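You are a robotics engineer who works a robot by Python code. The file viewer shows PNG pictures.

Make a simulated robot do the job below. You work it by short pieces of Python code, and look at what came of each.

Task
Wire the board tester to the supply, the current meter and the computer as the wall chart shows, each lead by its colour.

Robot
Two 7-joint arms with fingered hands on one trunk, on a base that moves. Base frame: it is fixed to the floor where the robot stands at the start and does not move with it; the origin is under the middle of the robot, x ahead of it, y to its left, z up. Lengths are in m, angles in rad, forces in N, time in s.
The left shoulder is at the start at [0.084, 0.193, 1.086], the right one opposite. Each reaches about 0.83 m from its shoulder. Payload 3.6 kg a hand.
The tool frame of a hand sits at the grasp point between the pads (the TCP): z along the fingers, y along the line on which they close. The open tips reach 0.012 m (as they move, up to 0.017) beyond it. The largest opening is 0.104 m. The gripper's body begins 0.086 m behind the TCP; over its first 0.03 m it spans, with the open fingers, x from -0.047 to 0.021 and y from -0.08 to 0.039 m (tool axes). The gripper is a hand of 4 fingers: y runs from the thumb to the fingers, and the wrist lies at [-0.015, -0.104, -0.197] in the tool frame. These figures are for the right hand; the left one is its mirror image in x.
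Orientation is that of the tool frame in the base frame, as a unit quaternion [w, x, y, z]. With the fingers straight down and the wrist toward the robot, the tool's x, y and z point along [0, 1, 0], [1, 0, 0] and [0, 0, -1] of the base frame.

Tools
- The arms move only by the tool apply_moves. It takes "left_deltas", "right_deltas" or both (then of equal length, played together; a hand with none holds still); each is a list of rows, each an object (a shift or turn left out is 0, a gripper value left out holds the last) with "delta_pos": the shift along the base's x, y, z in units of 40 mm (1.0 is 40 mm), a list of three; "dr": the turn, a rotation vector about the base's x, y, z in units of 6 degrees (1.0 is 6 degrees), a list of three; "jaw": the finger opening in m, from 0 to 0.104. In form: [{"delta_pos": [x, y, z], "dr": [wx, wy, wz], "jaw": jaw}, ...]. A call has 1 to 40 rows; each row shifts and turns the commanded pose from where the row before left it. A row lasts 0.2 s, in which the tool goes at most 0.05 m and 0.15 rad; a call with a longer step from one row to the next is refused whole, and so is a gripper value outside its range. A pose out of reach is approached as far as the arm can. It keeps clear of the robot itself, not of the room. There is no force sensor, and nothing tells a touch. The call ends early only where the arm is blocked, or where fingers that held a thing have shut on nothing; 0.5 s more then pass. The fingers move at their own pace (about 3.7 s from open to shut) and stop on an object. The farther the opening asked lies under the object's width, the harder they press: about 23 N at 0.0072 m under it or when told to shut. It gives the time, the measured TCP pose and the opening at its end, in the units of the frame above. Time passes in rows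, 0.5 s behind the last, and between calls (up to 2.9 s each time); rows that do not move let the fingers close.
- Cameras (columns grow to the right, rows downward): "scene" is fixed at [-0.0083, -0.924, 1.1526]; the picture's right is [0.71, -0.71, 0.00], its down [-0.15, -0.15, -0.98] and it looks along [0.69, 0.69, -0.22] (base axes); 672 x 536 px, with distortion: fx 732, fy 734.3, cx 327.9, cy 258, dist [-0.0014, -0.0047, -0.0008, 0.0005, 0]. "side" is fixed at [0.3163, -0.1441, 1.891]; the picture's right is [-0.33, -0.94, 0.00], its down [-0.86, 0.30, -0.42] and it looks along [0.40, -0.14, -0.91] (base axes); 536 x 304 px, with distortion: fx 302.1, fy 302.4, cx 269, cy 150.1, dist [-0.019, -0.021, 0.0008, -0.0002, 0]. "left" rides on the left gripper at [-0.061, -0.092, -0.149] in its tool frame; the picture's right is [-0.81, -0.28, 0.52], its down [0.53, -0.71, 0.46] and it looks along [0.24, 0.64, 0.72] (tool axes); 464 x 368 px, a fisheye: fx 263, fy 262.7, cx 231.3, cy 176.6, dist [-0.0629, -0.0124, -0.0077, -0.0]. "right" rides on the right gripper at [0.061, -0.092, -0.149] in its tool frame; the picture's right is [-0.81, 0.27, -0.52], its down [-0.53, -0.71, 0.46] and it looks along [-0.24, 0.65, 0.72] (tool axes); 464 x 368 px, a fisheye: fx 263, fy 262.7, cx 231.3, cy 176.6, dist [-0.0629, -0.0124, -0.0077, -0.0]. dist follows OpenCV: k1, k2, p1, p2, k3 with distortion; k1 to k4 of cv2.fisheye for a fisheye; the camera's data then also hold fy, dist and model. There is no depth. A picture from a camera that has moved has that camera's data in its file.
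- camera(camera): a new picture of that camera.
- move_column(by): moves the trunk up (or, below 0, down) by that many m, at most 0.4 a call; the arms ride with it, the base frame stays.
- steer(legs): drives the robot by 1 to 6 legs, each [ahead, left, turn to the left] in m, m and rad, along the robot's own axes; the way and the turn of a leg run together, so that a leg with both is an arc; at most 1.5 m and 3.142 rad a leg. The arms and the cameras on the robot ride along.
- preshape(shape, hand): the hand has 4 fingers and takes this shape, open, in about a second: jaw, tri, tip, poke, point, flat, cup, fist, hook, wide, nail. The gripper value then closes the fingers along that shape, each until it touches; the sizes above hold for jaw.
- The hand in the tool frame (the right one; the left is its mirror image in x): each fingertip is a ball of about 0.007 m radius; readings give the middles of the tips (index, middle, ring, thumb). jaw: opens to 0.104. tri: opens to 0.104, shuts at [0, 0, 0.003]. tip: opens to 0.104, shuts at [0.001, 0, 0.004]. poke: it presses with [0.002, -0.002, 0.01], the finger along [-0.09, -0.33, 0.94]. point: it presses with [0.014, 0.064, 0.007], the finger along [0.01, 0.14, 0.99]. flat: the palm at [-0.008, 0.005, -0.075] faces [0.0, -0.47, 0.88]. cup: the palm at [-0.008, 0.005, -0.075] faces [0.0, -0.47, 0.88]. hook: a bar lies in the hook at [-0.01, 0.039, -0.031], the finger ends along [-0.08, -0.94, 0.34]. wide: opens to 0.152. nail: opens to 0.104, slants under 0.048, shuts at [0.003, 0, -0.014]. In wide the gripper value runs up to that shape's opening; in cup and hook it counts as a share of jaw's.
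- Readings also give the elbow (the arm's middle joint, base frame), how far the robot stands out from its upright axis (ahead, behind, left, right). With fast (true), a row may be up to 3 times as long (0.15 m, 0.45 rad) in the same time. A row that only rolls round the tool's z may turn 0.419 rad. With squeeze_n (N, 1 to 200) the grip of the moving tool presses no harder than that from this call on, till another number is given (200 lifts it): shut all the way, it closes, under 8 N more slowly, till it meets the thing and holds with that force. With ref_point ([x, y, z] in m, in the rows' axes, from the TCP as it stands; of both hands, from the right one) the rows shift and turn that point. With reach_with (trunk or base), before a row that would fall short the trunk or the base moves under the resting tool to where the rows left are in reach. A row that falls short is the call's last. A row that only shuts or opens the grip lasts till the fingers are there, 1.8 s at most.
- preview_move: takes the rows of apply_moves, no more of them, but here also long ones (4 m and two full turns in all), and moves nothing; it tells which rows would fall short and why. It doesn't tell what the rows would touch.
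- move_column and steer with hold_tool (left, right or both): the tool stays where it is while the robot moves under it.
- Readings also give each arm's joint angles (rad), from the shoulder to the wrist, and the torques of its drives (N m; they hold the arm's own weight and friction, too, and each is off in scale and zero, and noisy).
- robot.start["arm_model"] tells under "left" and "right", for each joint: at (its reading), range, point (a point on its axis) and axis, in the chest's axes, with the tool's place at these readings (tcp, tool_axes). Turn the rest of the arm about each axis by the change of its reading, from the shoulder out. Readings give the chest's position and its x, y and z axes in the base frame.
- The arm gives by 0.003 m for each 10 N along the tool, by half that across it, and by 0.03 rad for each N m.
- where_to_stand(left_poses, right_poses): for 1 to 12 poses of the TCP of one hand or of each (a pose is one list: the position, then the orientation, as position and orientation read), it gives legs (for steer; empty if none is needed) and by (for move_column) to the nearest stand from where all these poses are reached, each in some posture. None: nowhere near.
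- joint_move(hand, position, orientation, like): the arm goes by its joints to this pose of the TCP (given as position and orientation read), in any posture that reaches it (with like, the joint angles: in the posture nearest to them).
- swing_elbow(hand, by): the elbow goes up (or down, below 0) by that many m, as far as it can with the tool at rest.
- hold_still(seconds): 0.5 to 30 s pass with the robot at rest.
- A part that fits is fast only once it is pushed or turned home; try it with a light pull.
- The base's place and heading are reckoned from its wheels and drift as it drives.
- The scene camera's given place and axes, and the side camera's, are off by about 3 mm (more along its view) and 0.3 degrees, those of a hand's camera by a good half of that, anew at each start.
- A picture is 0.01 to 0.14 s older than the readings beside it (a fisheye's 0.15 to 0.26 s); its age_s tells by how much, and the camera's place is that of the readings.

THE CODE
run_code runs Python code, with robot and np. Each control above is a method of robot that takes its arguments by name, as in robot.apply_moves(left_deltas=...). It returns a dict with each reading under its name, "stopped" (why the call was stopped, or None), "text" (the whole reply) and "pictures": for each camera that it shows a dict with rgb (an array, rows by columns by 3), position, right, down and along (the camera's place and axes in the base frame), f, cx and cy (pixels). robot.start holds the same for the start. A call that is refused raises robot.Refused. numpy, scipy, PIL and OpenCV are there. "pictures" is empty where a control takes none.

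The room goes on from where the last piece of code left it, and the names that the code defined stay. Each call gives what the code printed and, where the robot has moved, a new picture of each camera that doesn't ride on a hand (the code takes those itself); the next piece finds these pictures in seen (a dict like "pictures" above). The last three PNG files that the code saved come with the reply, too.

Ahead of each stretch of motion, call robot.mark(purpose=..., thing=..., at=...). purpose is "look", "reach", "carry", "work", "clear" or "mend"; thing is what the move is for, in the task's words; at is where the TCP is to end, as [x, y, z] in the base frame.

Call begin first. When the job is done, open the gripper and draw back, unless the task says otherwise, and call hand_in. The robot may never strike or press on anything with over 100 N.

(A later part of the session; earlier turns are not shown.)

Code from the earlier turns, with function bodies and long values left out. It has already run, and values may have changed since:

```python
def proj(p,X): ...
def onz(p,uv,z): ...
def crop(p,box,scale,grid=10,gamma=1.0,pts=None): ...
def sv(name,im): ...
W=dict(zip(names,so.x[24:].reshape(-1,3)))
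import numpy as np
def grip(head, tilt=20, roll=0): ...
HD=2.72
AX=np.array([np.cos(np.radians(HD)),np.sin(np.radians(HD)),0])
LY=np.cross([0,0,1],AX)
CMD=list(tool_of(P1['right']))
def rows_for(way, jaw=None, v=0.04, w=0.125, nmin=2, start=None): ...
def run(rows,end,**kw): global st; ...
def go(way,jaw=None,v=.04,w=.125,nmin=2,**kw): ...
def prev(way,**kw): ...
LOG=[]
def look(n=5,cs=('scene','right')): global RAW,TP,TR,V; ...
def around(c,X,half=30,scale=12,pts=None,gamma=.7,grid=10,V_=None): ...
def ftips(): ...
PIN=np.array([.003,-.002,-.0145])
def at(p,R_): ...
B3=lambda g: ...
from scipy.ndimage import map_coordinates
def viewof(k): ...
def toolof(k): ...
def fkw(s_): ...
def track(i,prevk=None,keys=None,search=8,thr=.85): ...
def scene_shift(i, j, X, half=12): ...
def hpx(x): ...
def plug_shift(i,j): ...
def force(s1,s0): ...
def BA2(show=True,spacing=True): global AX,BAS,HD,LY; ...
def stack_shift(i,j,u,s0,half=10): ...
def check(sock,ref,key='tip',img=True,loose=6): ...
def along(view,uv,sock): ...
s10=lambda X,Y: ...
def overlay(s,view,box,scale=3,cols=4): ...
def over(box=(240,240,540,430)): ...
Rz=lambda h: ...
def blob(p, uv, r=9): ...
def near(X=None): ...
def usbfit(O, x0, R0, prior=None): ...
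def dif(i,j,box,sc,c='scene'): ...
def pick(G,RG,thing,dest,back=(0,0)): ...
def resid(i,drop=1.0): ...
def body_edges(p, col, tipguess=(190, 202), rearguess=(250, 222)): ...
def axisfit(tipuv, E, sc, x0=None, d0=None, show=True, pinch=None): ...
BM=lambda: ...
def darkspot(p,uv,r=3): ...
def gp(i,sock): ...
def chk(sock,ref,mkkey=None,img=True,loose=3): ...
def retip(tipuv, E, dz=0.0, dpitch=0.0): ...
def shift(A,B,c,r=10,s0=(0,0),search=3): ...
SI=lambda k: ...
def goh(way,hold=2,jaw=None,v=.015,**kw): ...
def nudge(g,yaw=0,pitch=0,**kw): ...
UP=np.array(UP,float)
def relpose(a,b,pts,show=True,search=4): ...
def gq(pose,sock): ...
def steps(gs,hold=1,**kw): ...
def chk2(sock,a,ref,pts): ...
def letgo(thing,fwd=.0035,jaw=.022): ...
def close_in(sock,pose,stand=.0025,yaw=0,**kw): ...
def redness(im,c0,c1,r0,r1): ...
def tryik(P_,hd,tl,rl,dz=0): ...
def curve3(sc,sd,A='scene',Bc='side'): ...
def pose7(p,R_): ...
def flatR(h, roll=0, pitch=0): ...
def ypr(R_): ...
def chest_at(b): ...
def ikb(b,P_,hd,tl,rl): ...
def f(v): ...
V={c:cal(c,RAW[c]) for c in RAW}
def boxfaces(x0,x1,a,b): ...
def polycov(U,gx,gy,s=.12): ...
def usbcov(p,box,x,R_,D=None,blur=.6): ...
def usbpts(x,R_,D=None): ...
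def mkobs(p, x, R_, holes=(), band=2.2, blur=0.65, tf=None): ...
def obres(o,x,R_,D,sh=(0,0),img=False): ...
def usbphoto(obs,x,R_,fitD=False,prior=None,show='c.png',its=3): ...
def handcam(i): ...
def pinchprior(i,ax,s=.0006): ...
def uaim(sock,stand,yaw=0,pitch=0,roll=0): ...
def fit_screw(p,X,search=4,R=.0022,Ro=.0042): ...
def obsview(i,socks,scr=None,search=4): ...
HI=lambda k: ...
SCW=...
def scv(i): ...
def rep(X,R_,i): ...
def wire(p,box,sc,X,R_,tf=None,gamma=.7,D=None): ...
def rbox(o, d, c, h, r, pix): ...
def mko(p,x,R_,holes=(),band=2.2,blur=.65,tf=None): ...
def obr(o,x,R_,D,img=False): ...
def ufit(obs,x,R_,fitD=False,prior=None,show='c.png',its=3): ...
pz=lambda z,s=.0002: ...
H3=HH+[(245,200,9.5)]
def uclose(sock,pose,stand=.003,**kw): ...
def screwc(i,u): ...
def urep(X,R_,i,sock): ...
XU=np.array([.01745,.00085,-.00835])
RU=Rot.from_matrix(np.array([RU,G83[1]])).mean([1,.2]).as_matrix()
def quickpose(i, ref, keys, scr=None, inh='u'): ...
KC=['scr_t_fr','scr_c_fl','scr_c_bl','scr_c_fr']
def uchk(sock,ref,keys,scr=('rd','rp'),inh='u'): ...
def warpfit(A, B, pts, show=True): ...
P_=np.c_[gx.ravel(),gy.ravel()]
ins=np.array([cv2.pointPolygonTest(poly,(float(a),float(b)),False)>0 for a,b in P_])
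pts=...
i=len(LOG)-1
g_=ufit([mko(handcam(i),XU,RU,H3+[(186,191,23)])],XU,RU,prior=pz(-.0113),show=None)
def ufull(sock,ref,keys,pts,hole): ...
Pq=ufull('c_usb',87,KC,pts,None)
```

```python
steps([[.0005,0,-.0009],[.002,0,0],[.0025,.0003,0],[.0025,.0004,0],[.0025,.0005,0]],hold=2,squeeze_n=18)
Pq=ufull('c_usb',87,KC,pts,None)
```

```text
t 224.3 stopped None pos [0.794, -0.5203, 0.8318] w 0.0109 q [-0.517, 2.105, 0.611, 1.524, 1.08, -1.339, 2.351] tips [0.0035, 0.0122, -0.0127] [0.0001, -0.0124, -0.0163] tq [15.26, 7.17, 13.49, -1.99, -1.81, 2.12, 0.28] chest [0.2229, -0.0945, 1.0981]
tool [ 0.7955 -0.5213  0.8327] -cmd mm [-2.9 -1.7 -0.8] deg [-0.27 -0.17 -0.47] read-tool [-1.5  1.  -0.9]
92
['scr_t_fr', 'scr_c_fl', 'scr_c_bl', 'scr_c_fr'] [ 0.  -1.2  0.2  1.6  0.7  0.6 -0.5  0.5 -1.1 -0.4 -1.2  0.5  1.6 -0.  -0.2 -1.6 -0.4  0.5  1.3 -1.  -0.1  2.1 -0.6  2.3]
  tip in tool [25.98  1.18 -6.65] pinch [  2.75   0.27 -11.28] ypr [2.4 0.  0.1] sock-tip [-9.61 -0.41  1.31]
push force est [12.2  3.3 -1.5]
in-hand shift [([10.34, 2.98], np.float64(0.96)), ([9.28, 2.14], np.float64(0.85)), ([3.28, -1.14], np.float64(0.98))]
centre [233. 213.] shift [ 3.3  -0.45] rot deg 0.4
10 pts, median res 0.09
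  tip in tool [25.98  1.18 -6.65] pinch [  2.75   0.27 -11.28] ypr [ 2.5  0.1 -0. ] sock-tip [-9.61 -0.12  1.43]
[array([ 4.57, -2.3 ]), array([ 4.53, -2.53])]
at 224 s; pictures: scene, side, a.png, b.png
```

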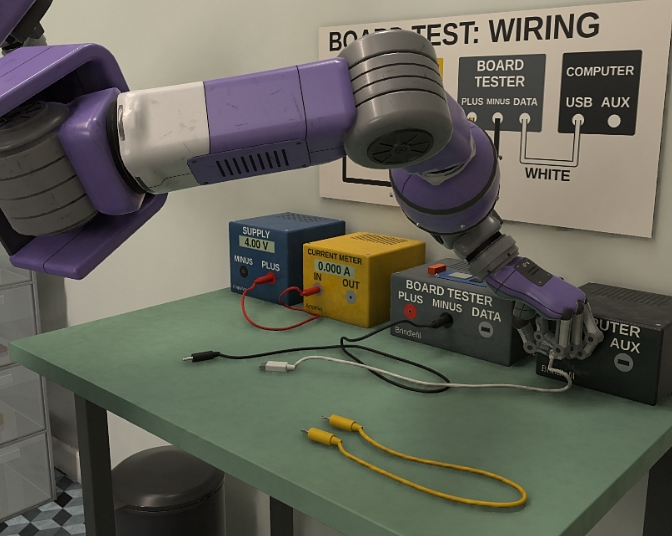

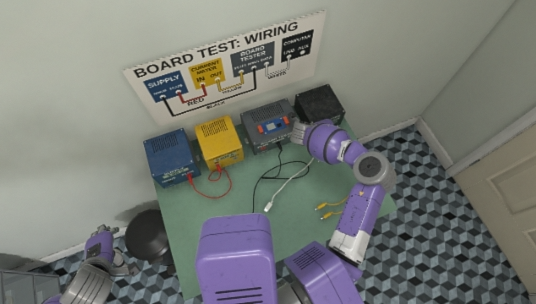

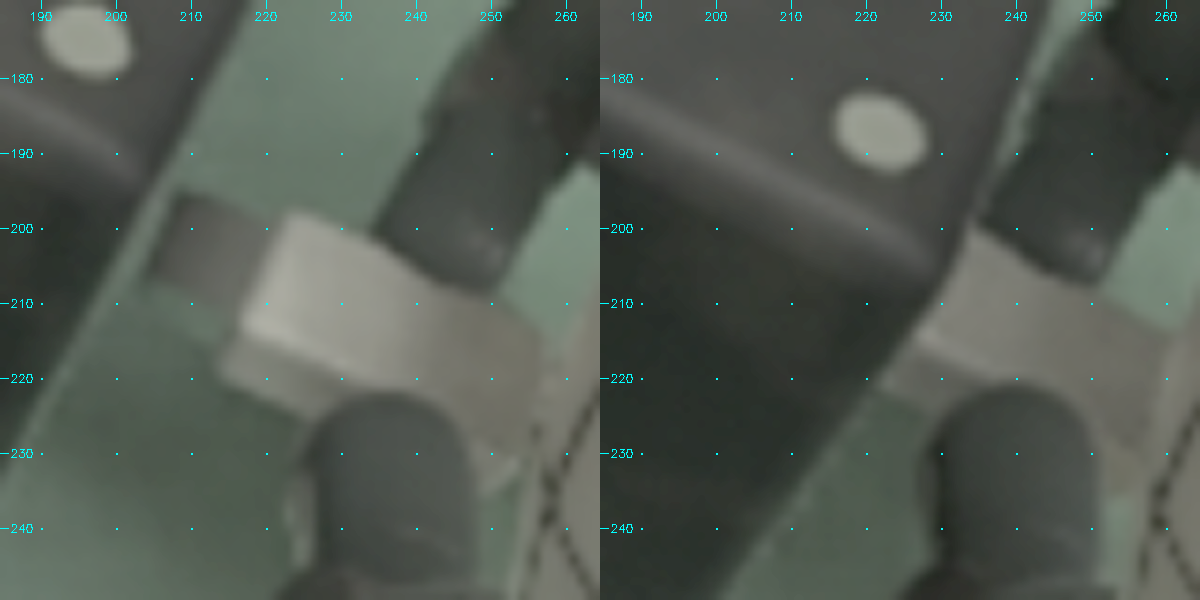

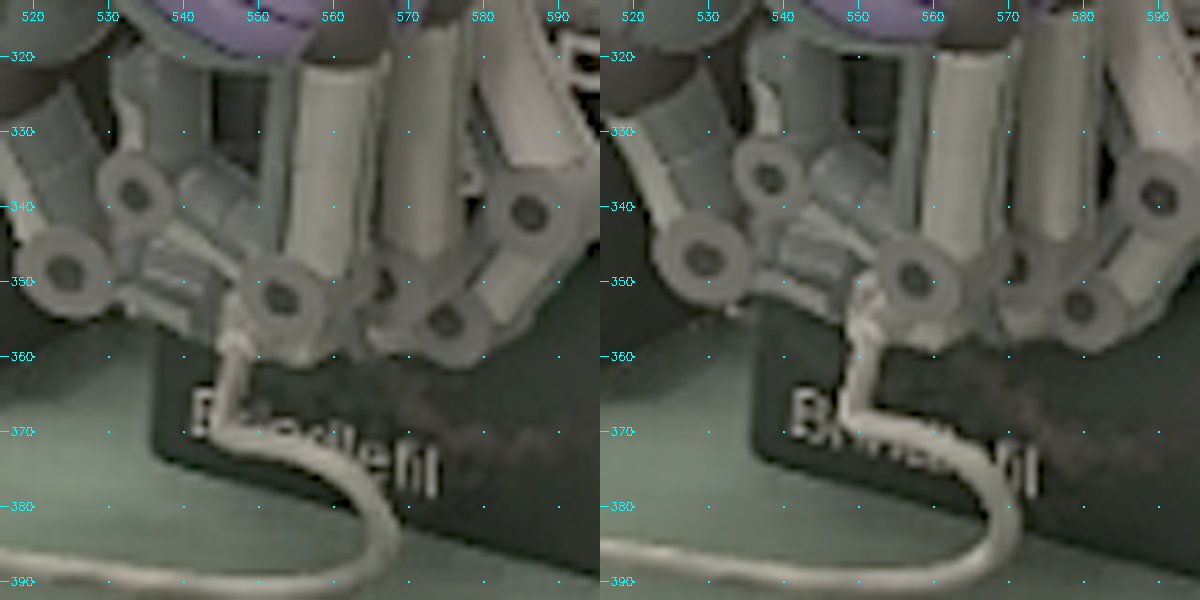

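```python
steps([[.0013,0,0],[.0013,0,0]],hold=2)
Pq=ufull('c_usb',87,KC,pts,None);i=len(LOG)-1
sv('c.png',np.hstack([crop(HI(k),(225,195,275,245),8,10,.6) for k in(87,92,i)]))
print([shift(HI(92),HI(i),c,r) for c,r in[((257,214),6),((254,232),6)]],shift(SI(92),SI(i),(551,358),5))
```

```text
t 225.2 stopped None pos [0.7959, -0.521, 0.8318] w 0.011 q [-0.524, 2.112, 0.613, 1.51, 1.087, -1.333, 2.346] tips [0.0035, 0.0122, -0.0127] [0.0014, -0.012, -0.0157] tq [17.21, 6.99, 14.21, -2.37, -2.34, 2.26, 0.32] chest [0.2228, -0.0944, 1.0981]
tool [ 0.7975 -0.5219  0.8313] -cmd mm [-3.5 -2.4 -2.2] deg [-0.27 -0.08 -0.46] read-tool [-1.6  0.9  0.5]
93
['scr_t_fr', 'scr_c_fl', 'scr_c_bl', 'scr_c_fr'] [-0.  -0.8  0.1  1.2  0.5  0.3 -0.5 -0.1 -0.6  0.3  0.2  0.1  1.  -0.7  0.7 -0.7 -0.3  0.   0.7  0.1  0.2  1.6 -0.3  1.3]
  tip in tool [25.98  1.18 -6.65] pinch [  2.75   0.27 -11.28] ypr [2.4 0.  0.1] sock-tip [-12.19  -0.23   1.22]
push force est [13.9  2.9  0.7]
in-hand shift [([-8.06, -3.8], np.float64(0.25)), ([-7.54, 7.62], np.float64(0.81)), ([4.02, -1.07], np.float64(0.95))]
centre [233. 213.] shift [ 1.23 -0.6 ] rot deg -4.4
10 pts, median res 0.06
  tip in tool [25.98  1.18 -6.65] pinch [  2.75   0.27 -11.28] ypr [ 2.5  0.  -0. ] sock-tip [-12.2   -0.04   1.28]
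[array([ 5.59, -2.76]), array([ 5.51, -2.87])]
[(array([ 0.3085, -0.0228]), np.float64(0.989694020133048)), (array([ 0.116 , -0.1981]), np.float64(0.9779979728053239))] (array([ 1.1136, -0.491 ]), np.float64(0.9292214480805446))
at 225 s; pictures: scene, side, a.png, b.png, c.png
```

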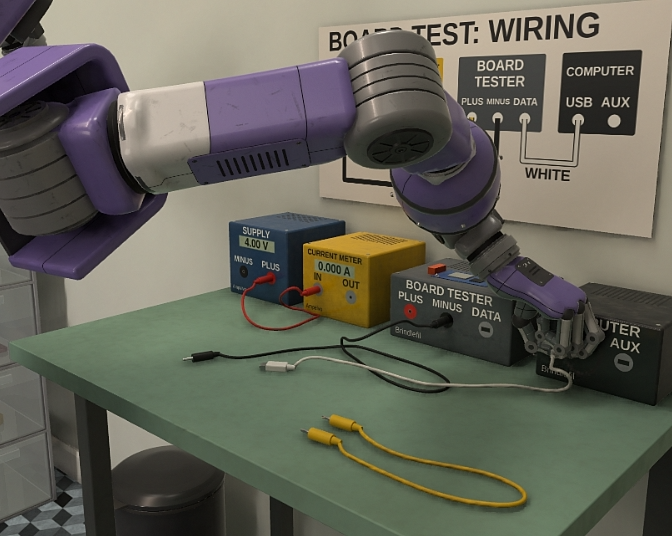

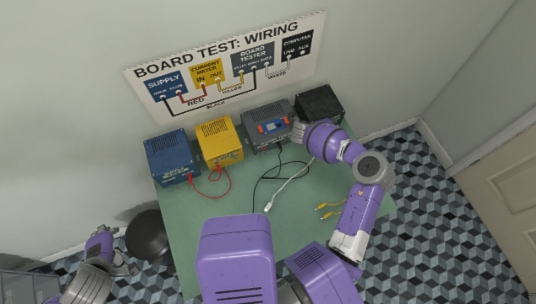

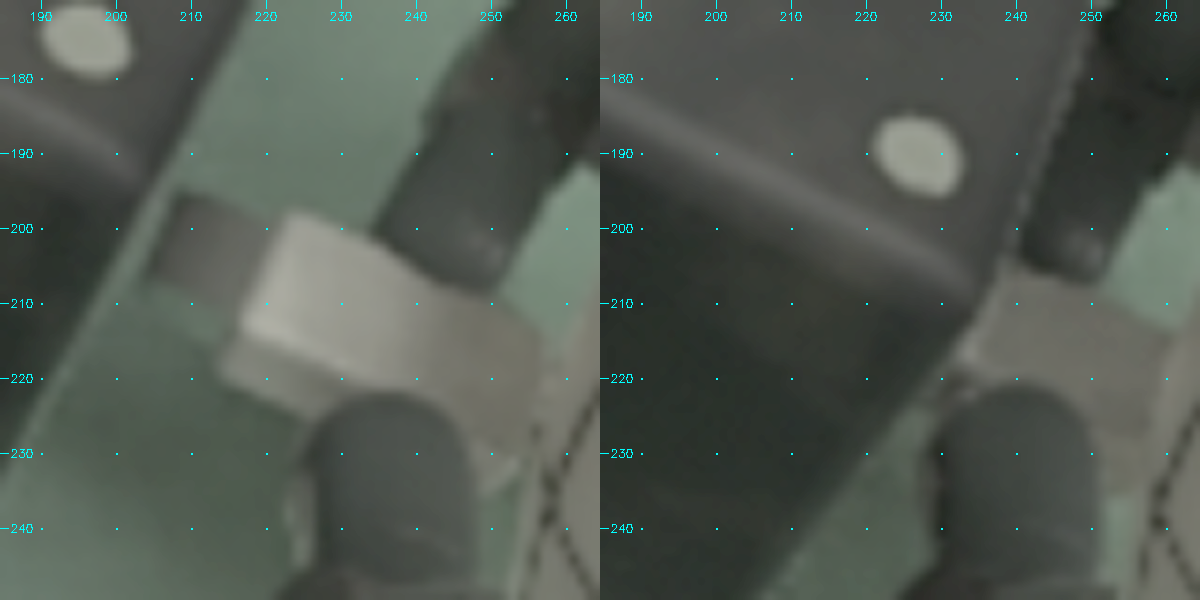

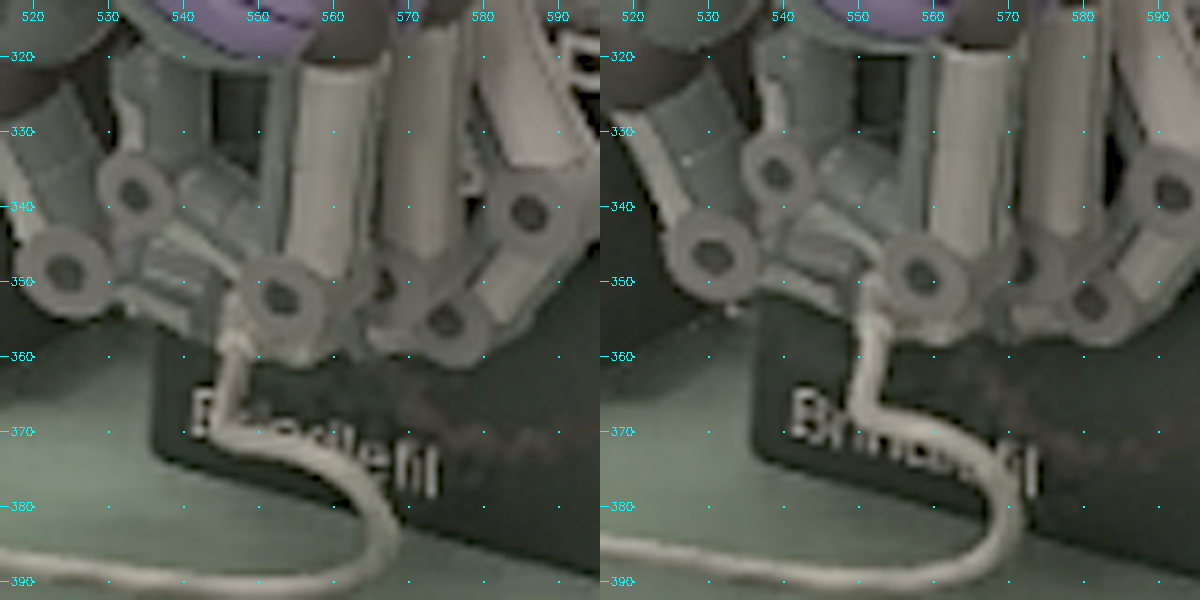

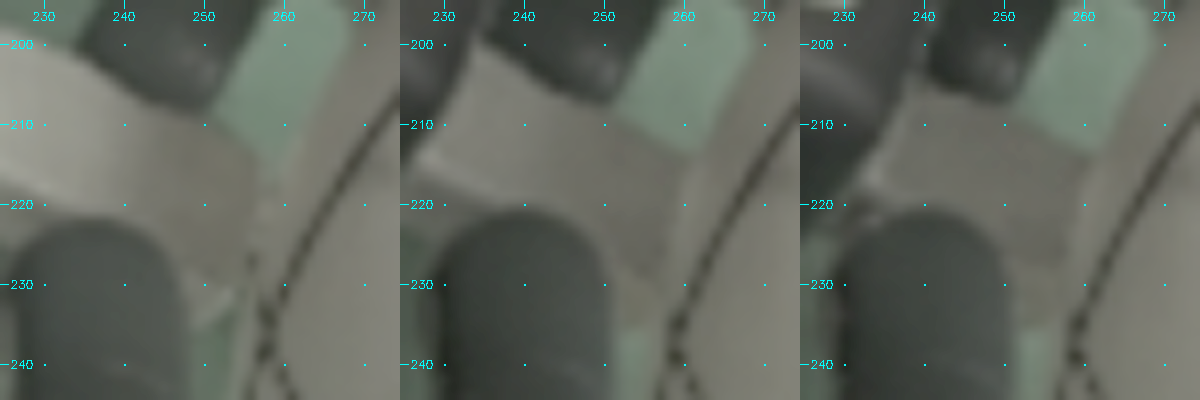

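```python
steps([[.0011,0,0],[.0011,0,0]],hold=2)
Pq=ufull('c_usb',87,KC,pts,None);i=len(LOG)-1
sv('c.png',np.hstack([crop(HI(k),(225,195,275,245),8,10,.6) for k in(92,93,i)]))
print([shift(HI(93),HI(i),c,r) for c,r in[((257,214),6),((254,232),6),((240,228),8)]],shift(SI(93),SI(i),(552,358),5),shift(SI(87),SI(i),(623,361),9))
```

```text
t 226.2 stopped None pos [0.798, -0.5209, 0.8319] w 0.011 q [-0.525, 2.117, 0.614, 1.503, 1.091, -1.332, 2.344] tips [0.0044, 0.0133, -0.0126] [-0.0012, -0.0122, -0.0155] tq [16.66, 7.75, 15.0, -3.54, -2.48, 2.42, 0.31] chest [0.2227, -0.0944, 1.0981]
tool [ 0.7997 -0.5222  0.8324] -cmd mm [-3.4 -2.8 -1.1] deg [-0.21 -0.05 -0.55] read-tool [-1.7  1.3 -0.5]
94
['scr_t_fr', 'scr_c_fl', 'scr_c_bl', 'scr_c_fr'] [-0.1 -0.9  0.4  2.2  1.1  0.5 -0.7 -0.2 -2.4  0.6 -0.9  0.   1.  -0.2 -1.3 -0.9 -0.4 -0.4  1.7 -0.2 -0.7  2.1 -0.9  2.6]
  tip in tool [25.98  1.18 -6.65] pinch [  2.75   0.27 -11.28] ypr [ 2.3 -0.   0.1] sock-tip [-12.71  -0.17   1.24]
push force est [15.3  2.6  0.5]
in-hand shift [([-8.03, -4.25], np.float64(0.25)), ([-6.48, 7.54], np.float64(0.79)), ([3.82, -1.25], np.float64(0.95))]
centre [233. 213.] shift [0.39 0.4 ] rot deg -8.3
10 pts, median res 0.08
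  tip in tool [25.98  1.18 -6.65] pinch [  2.75   0.27 -11.28] ypr [ 2.4  0.  -0. ] sock-tip [-12.71   0.09   1.36]
[array([ 6.12, -3.02]), array([ 5.95, -3.4 ])]
[(array([-0.5006,  0.15  ]), np.float64(0.9685182587648091)), (array([ 0.0739, -0.078 ]), np.float64(0.9622323404987855)), (array([-0.1127, -0.2859]), np.float64(0.9827728800692596))] (array([ 0.1701, -0.1645]), np.float64(0.9781946975833009)) (array([ 0.0072, -0.0004]), np.float64(0.9989627701303029))
at 226 s; pictures: scene, side, a.png, b.png, c.png
```

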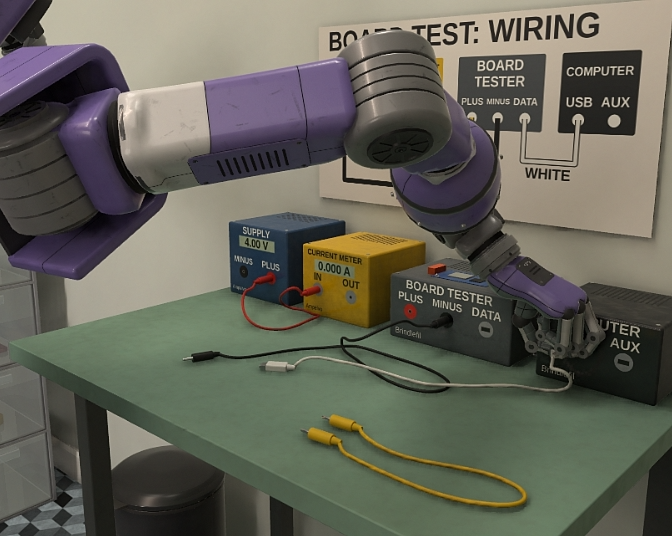

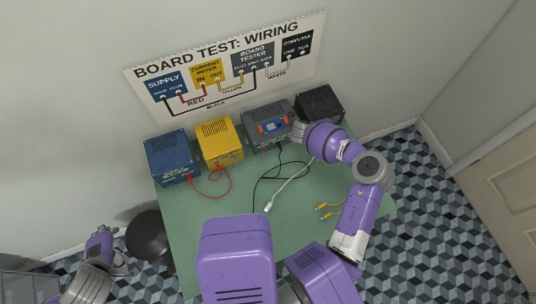

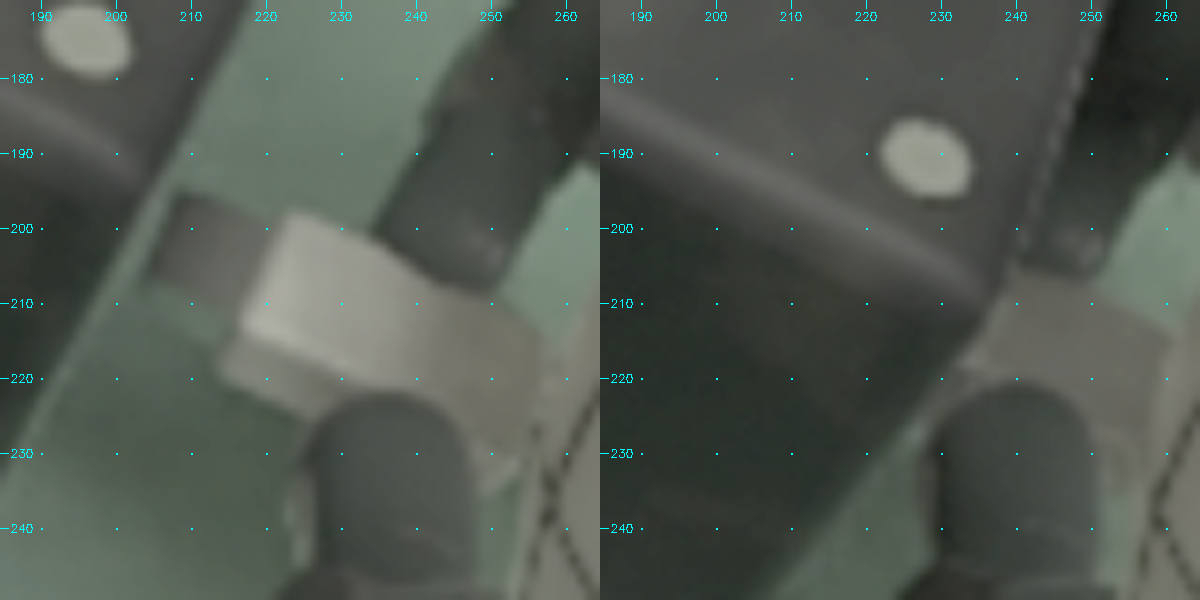

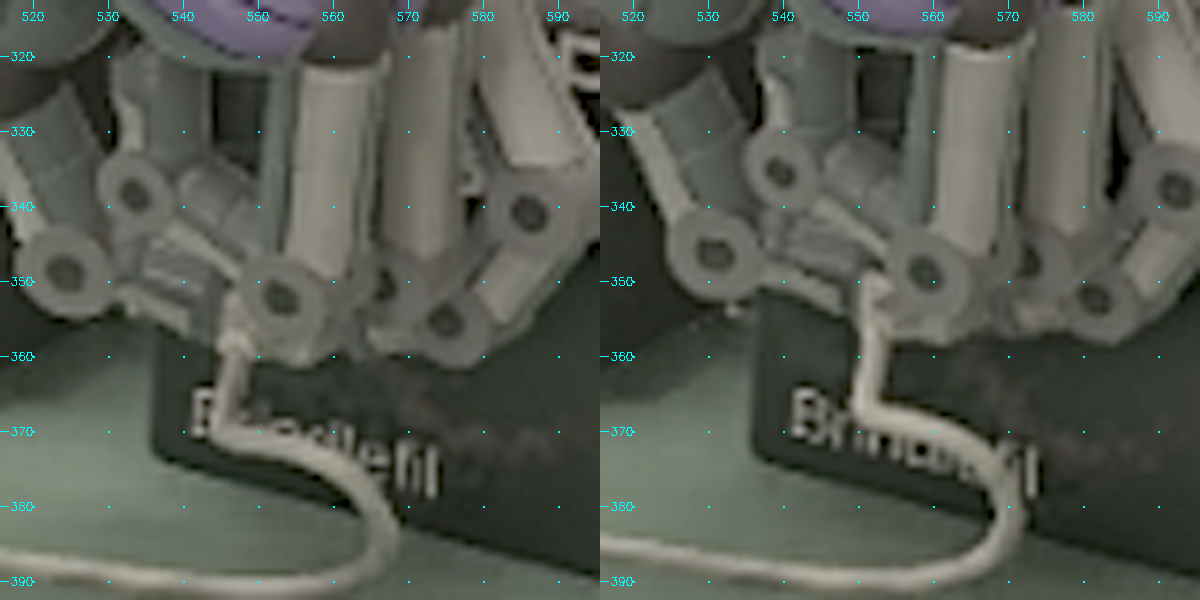

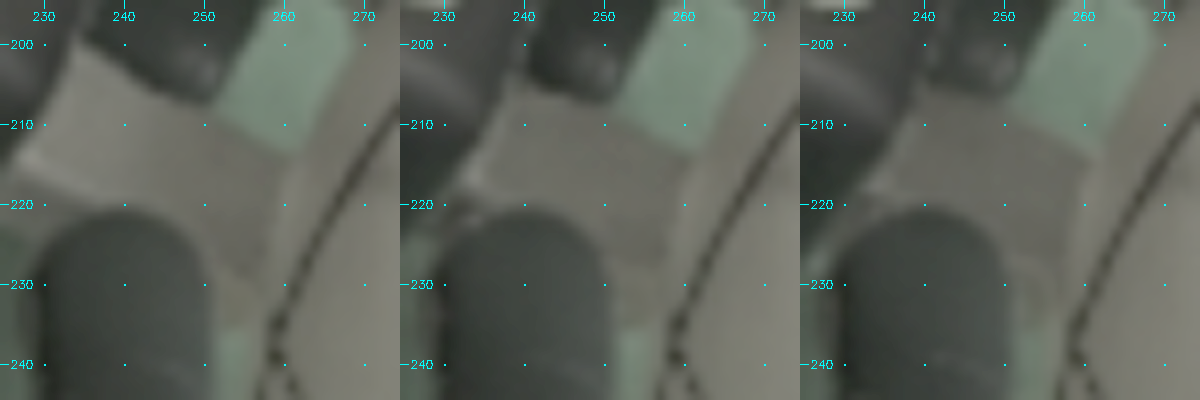

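```python
steps([[-.005,-.0018,0],[-.0045,-.0017,0],[-.003,-.0008,0]],hold=2)
Pq=ufull('c_usb',87,KC,pts,None);i=len(LOG)-1
print(shift(SI(94),SI(i),(552,358),5));print('relief end if flush',proj(viewof('scene'),W['c_usb']-.037*AX))
sv('c.png',np.hstack([wire(scv(k),(540,340,575,370),17,W['c_usb'],flatR(HD)) for k in(94,i)]))
```

```text
t 227.2 stopped None pos [0.7933, -0.5216, 0.8315] w 0.0106 q [-0.504, 2.091, 0.606, 1.539, 1.07, -1.337, 2.349] tips [0.0044, 0.0133, -0.0126] [0.0022, -0.0126, -0.0152] tq [11.92, 3.55, 7.18, -1.5, -0.07, -1.21, -0.07] chest [0.2245, -0.0929, 1.0975]
tool [ 0.795  -0.5221  0.8316] -cmd mm [ 4.1  2.2 -1.8] deg [-0.15 -0.23  0.03] read-tool [-1.7  0.5 -0.1]
95
['scr_t_fr', 'scr_c_fl', 'scr_c_bl', 'scr_c_fr'] [-0.3 -1.3  0.5  2.   0.1 -0.1 -0.4  0.6 -0.6  0.1  0.2  0.2  0.6 -0.8  1.  -0.3  0.3  0.5  0.8 -0.7 -0.4  2.  -0.3  1.9]
  tip in tool [25.98  1.18 -6.65] pinch [  2.75   0.27 -11.28] ypr [2.9 0.2 0.2] sock-tip [-9.77 -0.22  0.93]
push force est [-4.7 -0.7  0.1]
in-hand shift [([9.64, 3.0], np.float64(0.95)), ([8.51, 2.22], np.float64(0.85)), ([1.72, -1.46], np.float64(0.99))]
centre [233. 213.] shift [3.23 0.64] rot deg 6.7
10 pts, median res 0.07
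  tip in tool [25.98  1.18 -6.65] pinch [  2.75   0.27 -11.28] ypr [2.9 0.3 0.1] sock-tip [-9.82 -0.02  1.  ]
[array([ 5.23, -2.29]), array([ 5.12, -2.46])]
(array([-0.1993, -0.0984]), np.float64(0.9859060224231263))
relief end if flush [552.4218 356.1164]
at 227 s; pictures: scene, side, a.png, b.png, c.png
```

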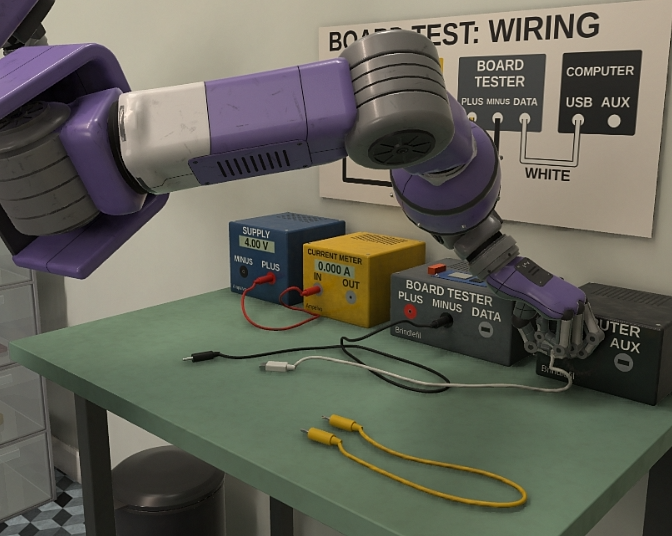

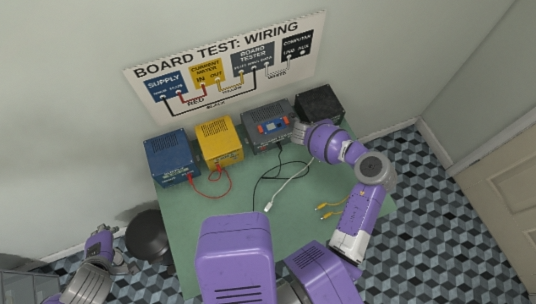

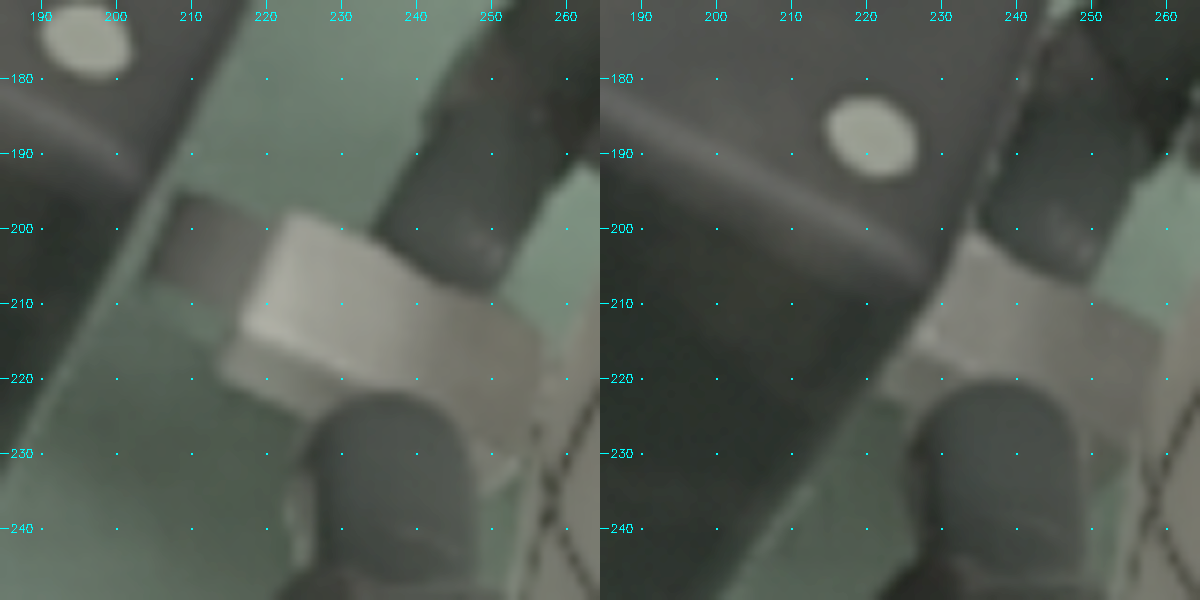

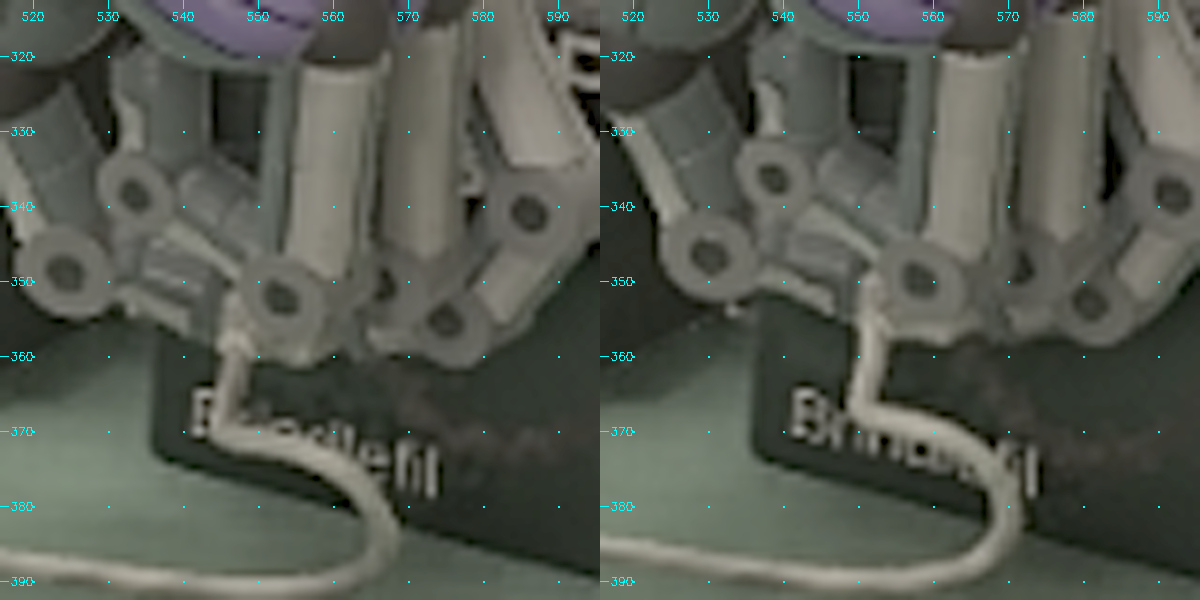

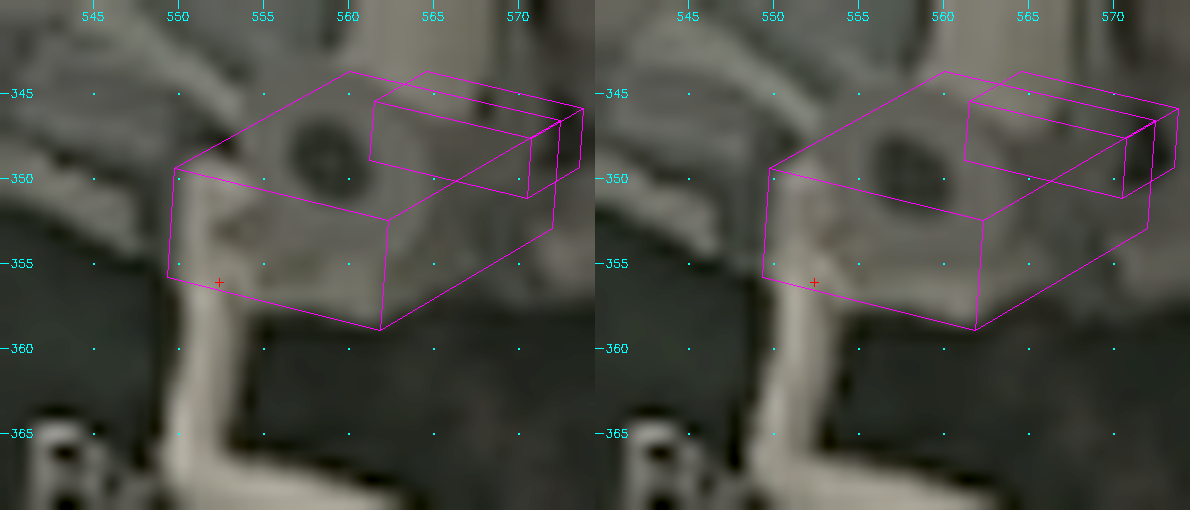

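```python
pS=scv(95);a_=onz(pS,np.array((265,366.3)),.805);b_=onz(pS,np.array((287,366.5)),.805);print(a_,b_,np.degrees(np.arctan2(*(a_-b_)[1::-1])))
h0=np.degrees(np.arctan2(*(a_-b_)[1::-1]))
w2=ufit([mko(pS,a_,flatR(h0),[(291,367,4)],blur=.6)],a_,flatR(h0),prior=lambda x,R_:np.array([(x[2]-.8052)/.0003,R_[2,0]/.02]),show='c.png');print(ypr(w2[1]))
h=ypr(w2[1])[0];G=w2[0]-.0175*w2[1][:,0];G[2]=.8085;RG=grip(h,7,0)
p0=CMD[0]+.0035*AX+.001*LY
way=[(p0-.035*CMD[1][:,2],CMD[1]),at((.73,-.47,.915),grip(20,10,0)),at((.64,-.33,.905),grip(80,8,3)),at(G+[0,0,.032],RG)]
t=prev(way+[at(G,RG)],w=.135)
```

```text
[ 0.5723 -0.2253  0.805 ] [ 0.5921 -0.2461  0.805 ] 133.5611100734334
x [ 574.65 -224.27  805.16] sd [0.45 0.45 0.23 0.63 0.78 1.36]  [5.2]
[125.   -0.3  -4.4]
20 every row is in reach
right fingertips at the last pose, as now bent (base frame): [[0.597, -0.228, 0.806], [0.595, -0.252, 0.849], [0.603, -0.267, 0.854], [0.577, -0.245, 0.809]]
at 227 s; pictures: scene, side, c.png
```

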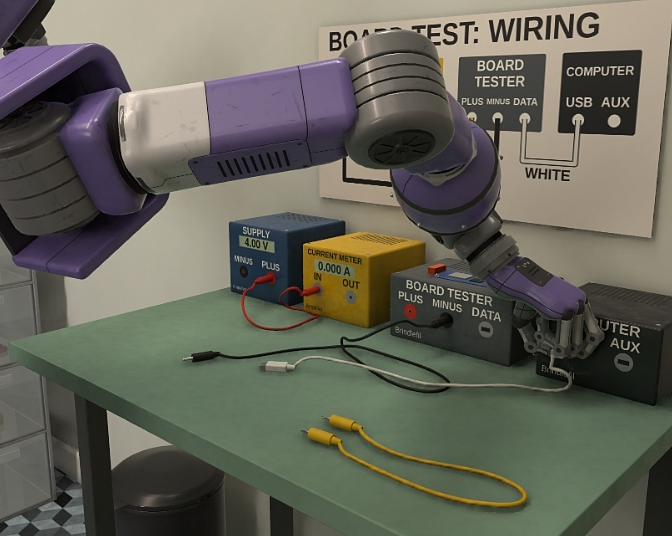

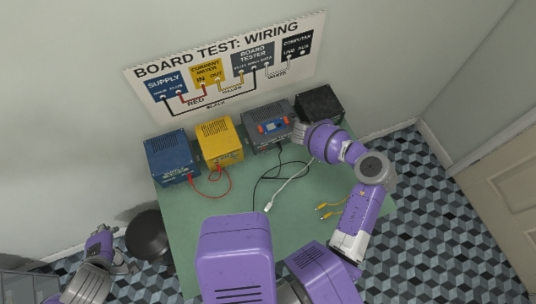

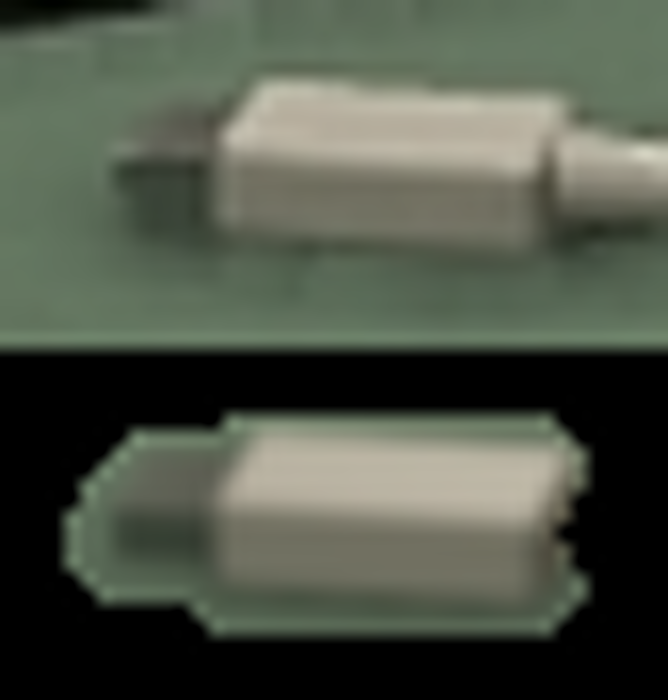

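```python
robot.mark(purpose='clear',thing='white lead',at=way[0][0].tolist())
run([dict(delta_pos=((p0-CMD[0])/.04).tolist()),dict(jaw=.025)],[p0,CMD[1]])
robot.mark(purpose='reach',thing='white lead',at=at(G,RG)[0].tolist())
rows,end=rows_for(way,w=.135);run(rows+[dict(delta_pos=[0,0,0])],end)
look(6,('scene','right','side'));i=len(LOG)-1;print(i,ftips())
sv('a.png',np.hstack([crop(V['scene'],(530,325,590,385),10,10,.6),around('scene',G+[0,0,.012],30,10,ftips())]))
sv('b.png',crop(V['right'],(0,0,464,368),2.3,40,.8))
sv('c.png',wire(V['right'],(160,180,280,280),8,*w2[:2]))
```

```text
t 228.9 stopped None pos [0.7947, -0.5213, 0.8305] w 0.0252 q [-0.51, 2.1, 0.607, 1.529, 1.077, -1.335, 2.347] tips [0.0028, 0.0198, -0.014] [0.0014, -0.0201, -0.0145] tq [13.27, 4.12, 8.64, -1.59, -0.65, -0.36, 0.05] chest [0.2246, -0.0942, 1.0974]
t 233.3 stopped None pos [0.5884, -0.2397, 0.824] w 0.0252 q [-0.126, 1.644, 0.393, 2.449, 1.016, -0.733, 0.77] tips [0.0028, 0.0198, -0.014] [0.0014, -0.0201, -0.0145] tq [6.4, 5.57, 8.66, 1.84, -0.19, 0.6, 0.08] chest [0.225, -0.0935, 1.0954]
tool [ 0.5884 -0.2384  0.8247] -cmd mm [ 1.4  0.  -1. ] deg [ 0.11  0.04 -0.07] read-tool [ 0.  -1.3 -0.7]
96 [[ 0.604  -0.2262  0.839 ]
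 [ 0.5721 -0.2503  0.8393]]
at 233 s; pictures: scene, side, a.png, b.png, c.png
```

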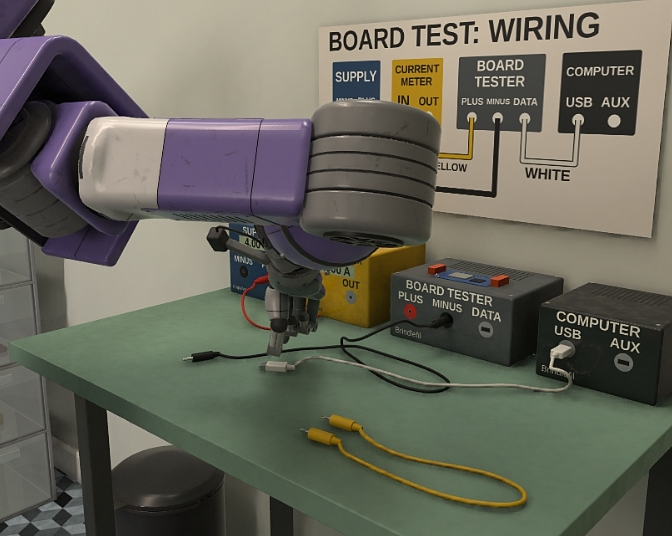

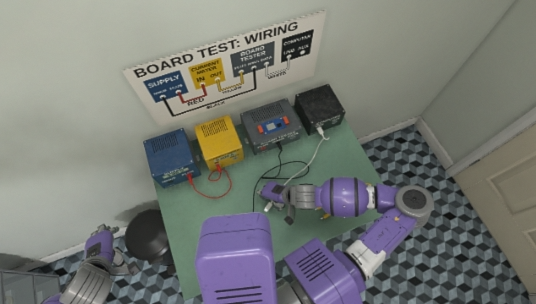

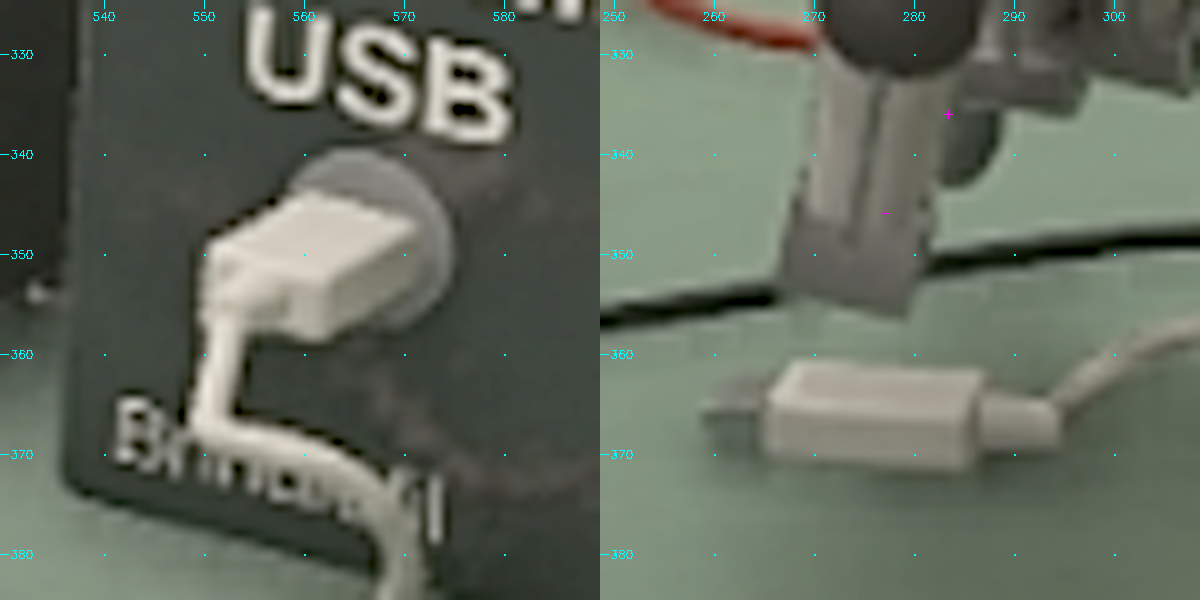

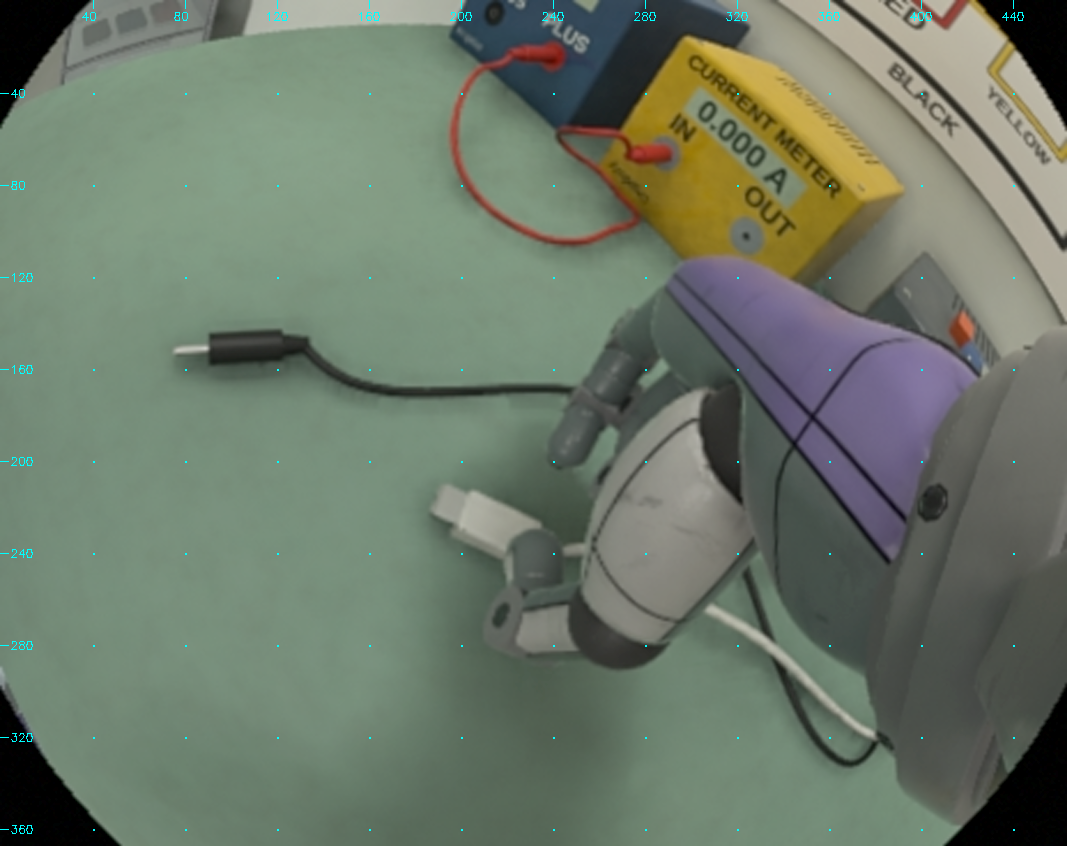

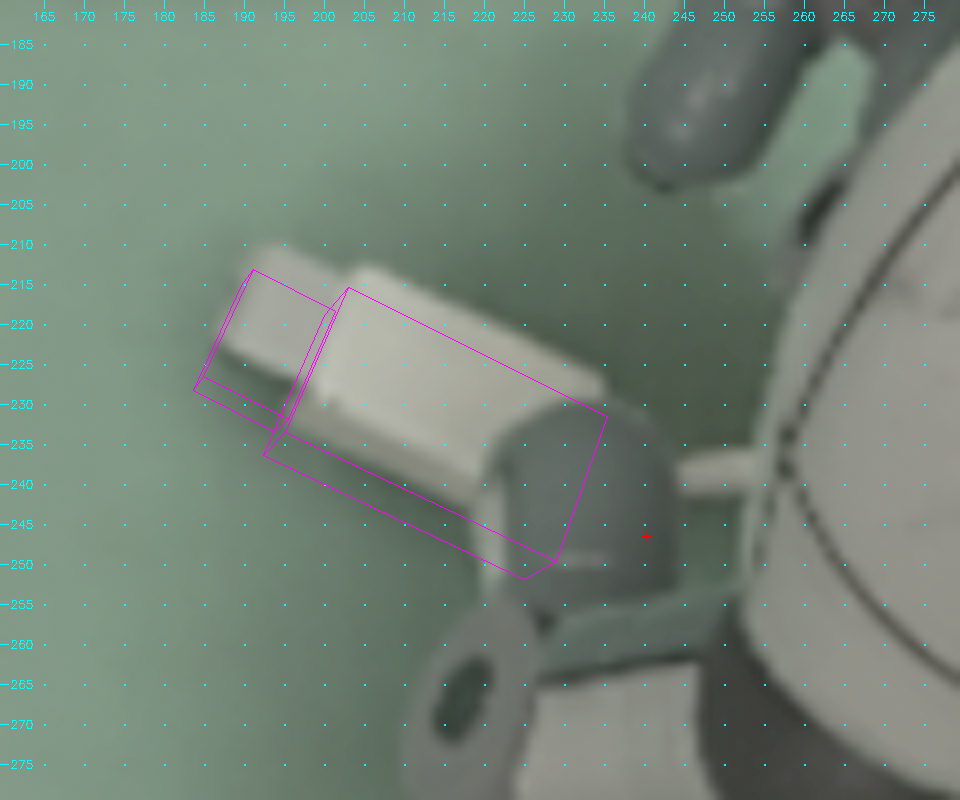

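```python
Rw=flatR(125);xw=w2[0]+.0038*Rw[:,2]
fl=lambda x,R_:np.array([(x[2]-.805)/.0003,R_[2,0]/.01,R_[2,2]/.02])
wh=ufit([mko(V['right'],xw,Rw,[(232,241,13.5)])],xw,Rw,prior=fl,show=None);h=ypr(wh[1])[0];print(ypr(wh[1]))
Gw=wh[0]-.0172*wh[1][:,0];m=ftips().mean(0);d=Gw-m;print('to go',np.round(d*1e3,1))
d[2]=.8083-m[2];RG=grip(h,7,0);pin=CMD[0]+CMD[1]@PIN
go([at(pin+d+[0,0,.016],RG),at(pin+d,RG)],v=.01)
look(2,('scene','right'));print(ftips())
sv('a.png',np.hstack([around('scene',G+[0,0,.005],30,10,ftips()),crop(V['right'],(180,170,280,270),6,10,.8)]))
```

```text
x [ 577.84 -222.06  805.12] sd [0.16 0.09 0.26 0.65 0.72 0.33]  [4.0]
[126.2  -0.   -1.1]
to go [ -0.    2.3 -34. ]
t 234.6 stopped None pos [0.5885, -0.2354, 0.7936] w 0.0252 q [-0.305, 1.726, 0.428, 2.407, 0.853, -0.614, 0.887] tips [0.0028, 0.0198, -0.014] [0.0014, -0.0201, -0.0145] tq [7.34, 4.59, 8.87, 2.02, -0.21, 0.52, 0.07] chest [0.225, -0.0935, 1.0956]
tool [ 0.5888 -0.2355  0.7941] -cmd mm [ 1.8  0.5 -0.8] deg [ 0.25  0.18 -0.03] read-tool [-0.3  0.1 -0.5]
[[ 0.6042 -0.2231  0.8084]
 [ 0.5728 -0.2478  0.8087]]
at 235 s; pictures: scene, side, a.png
```

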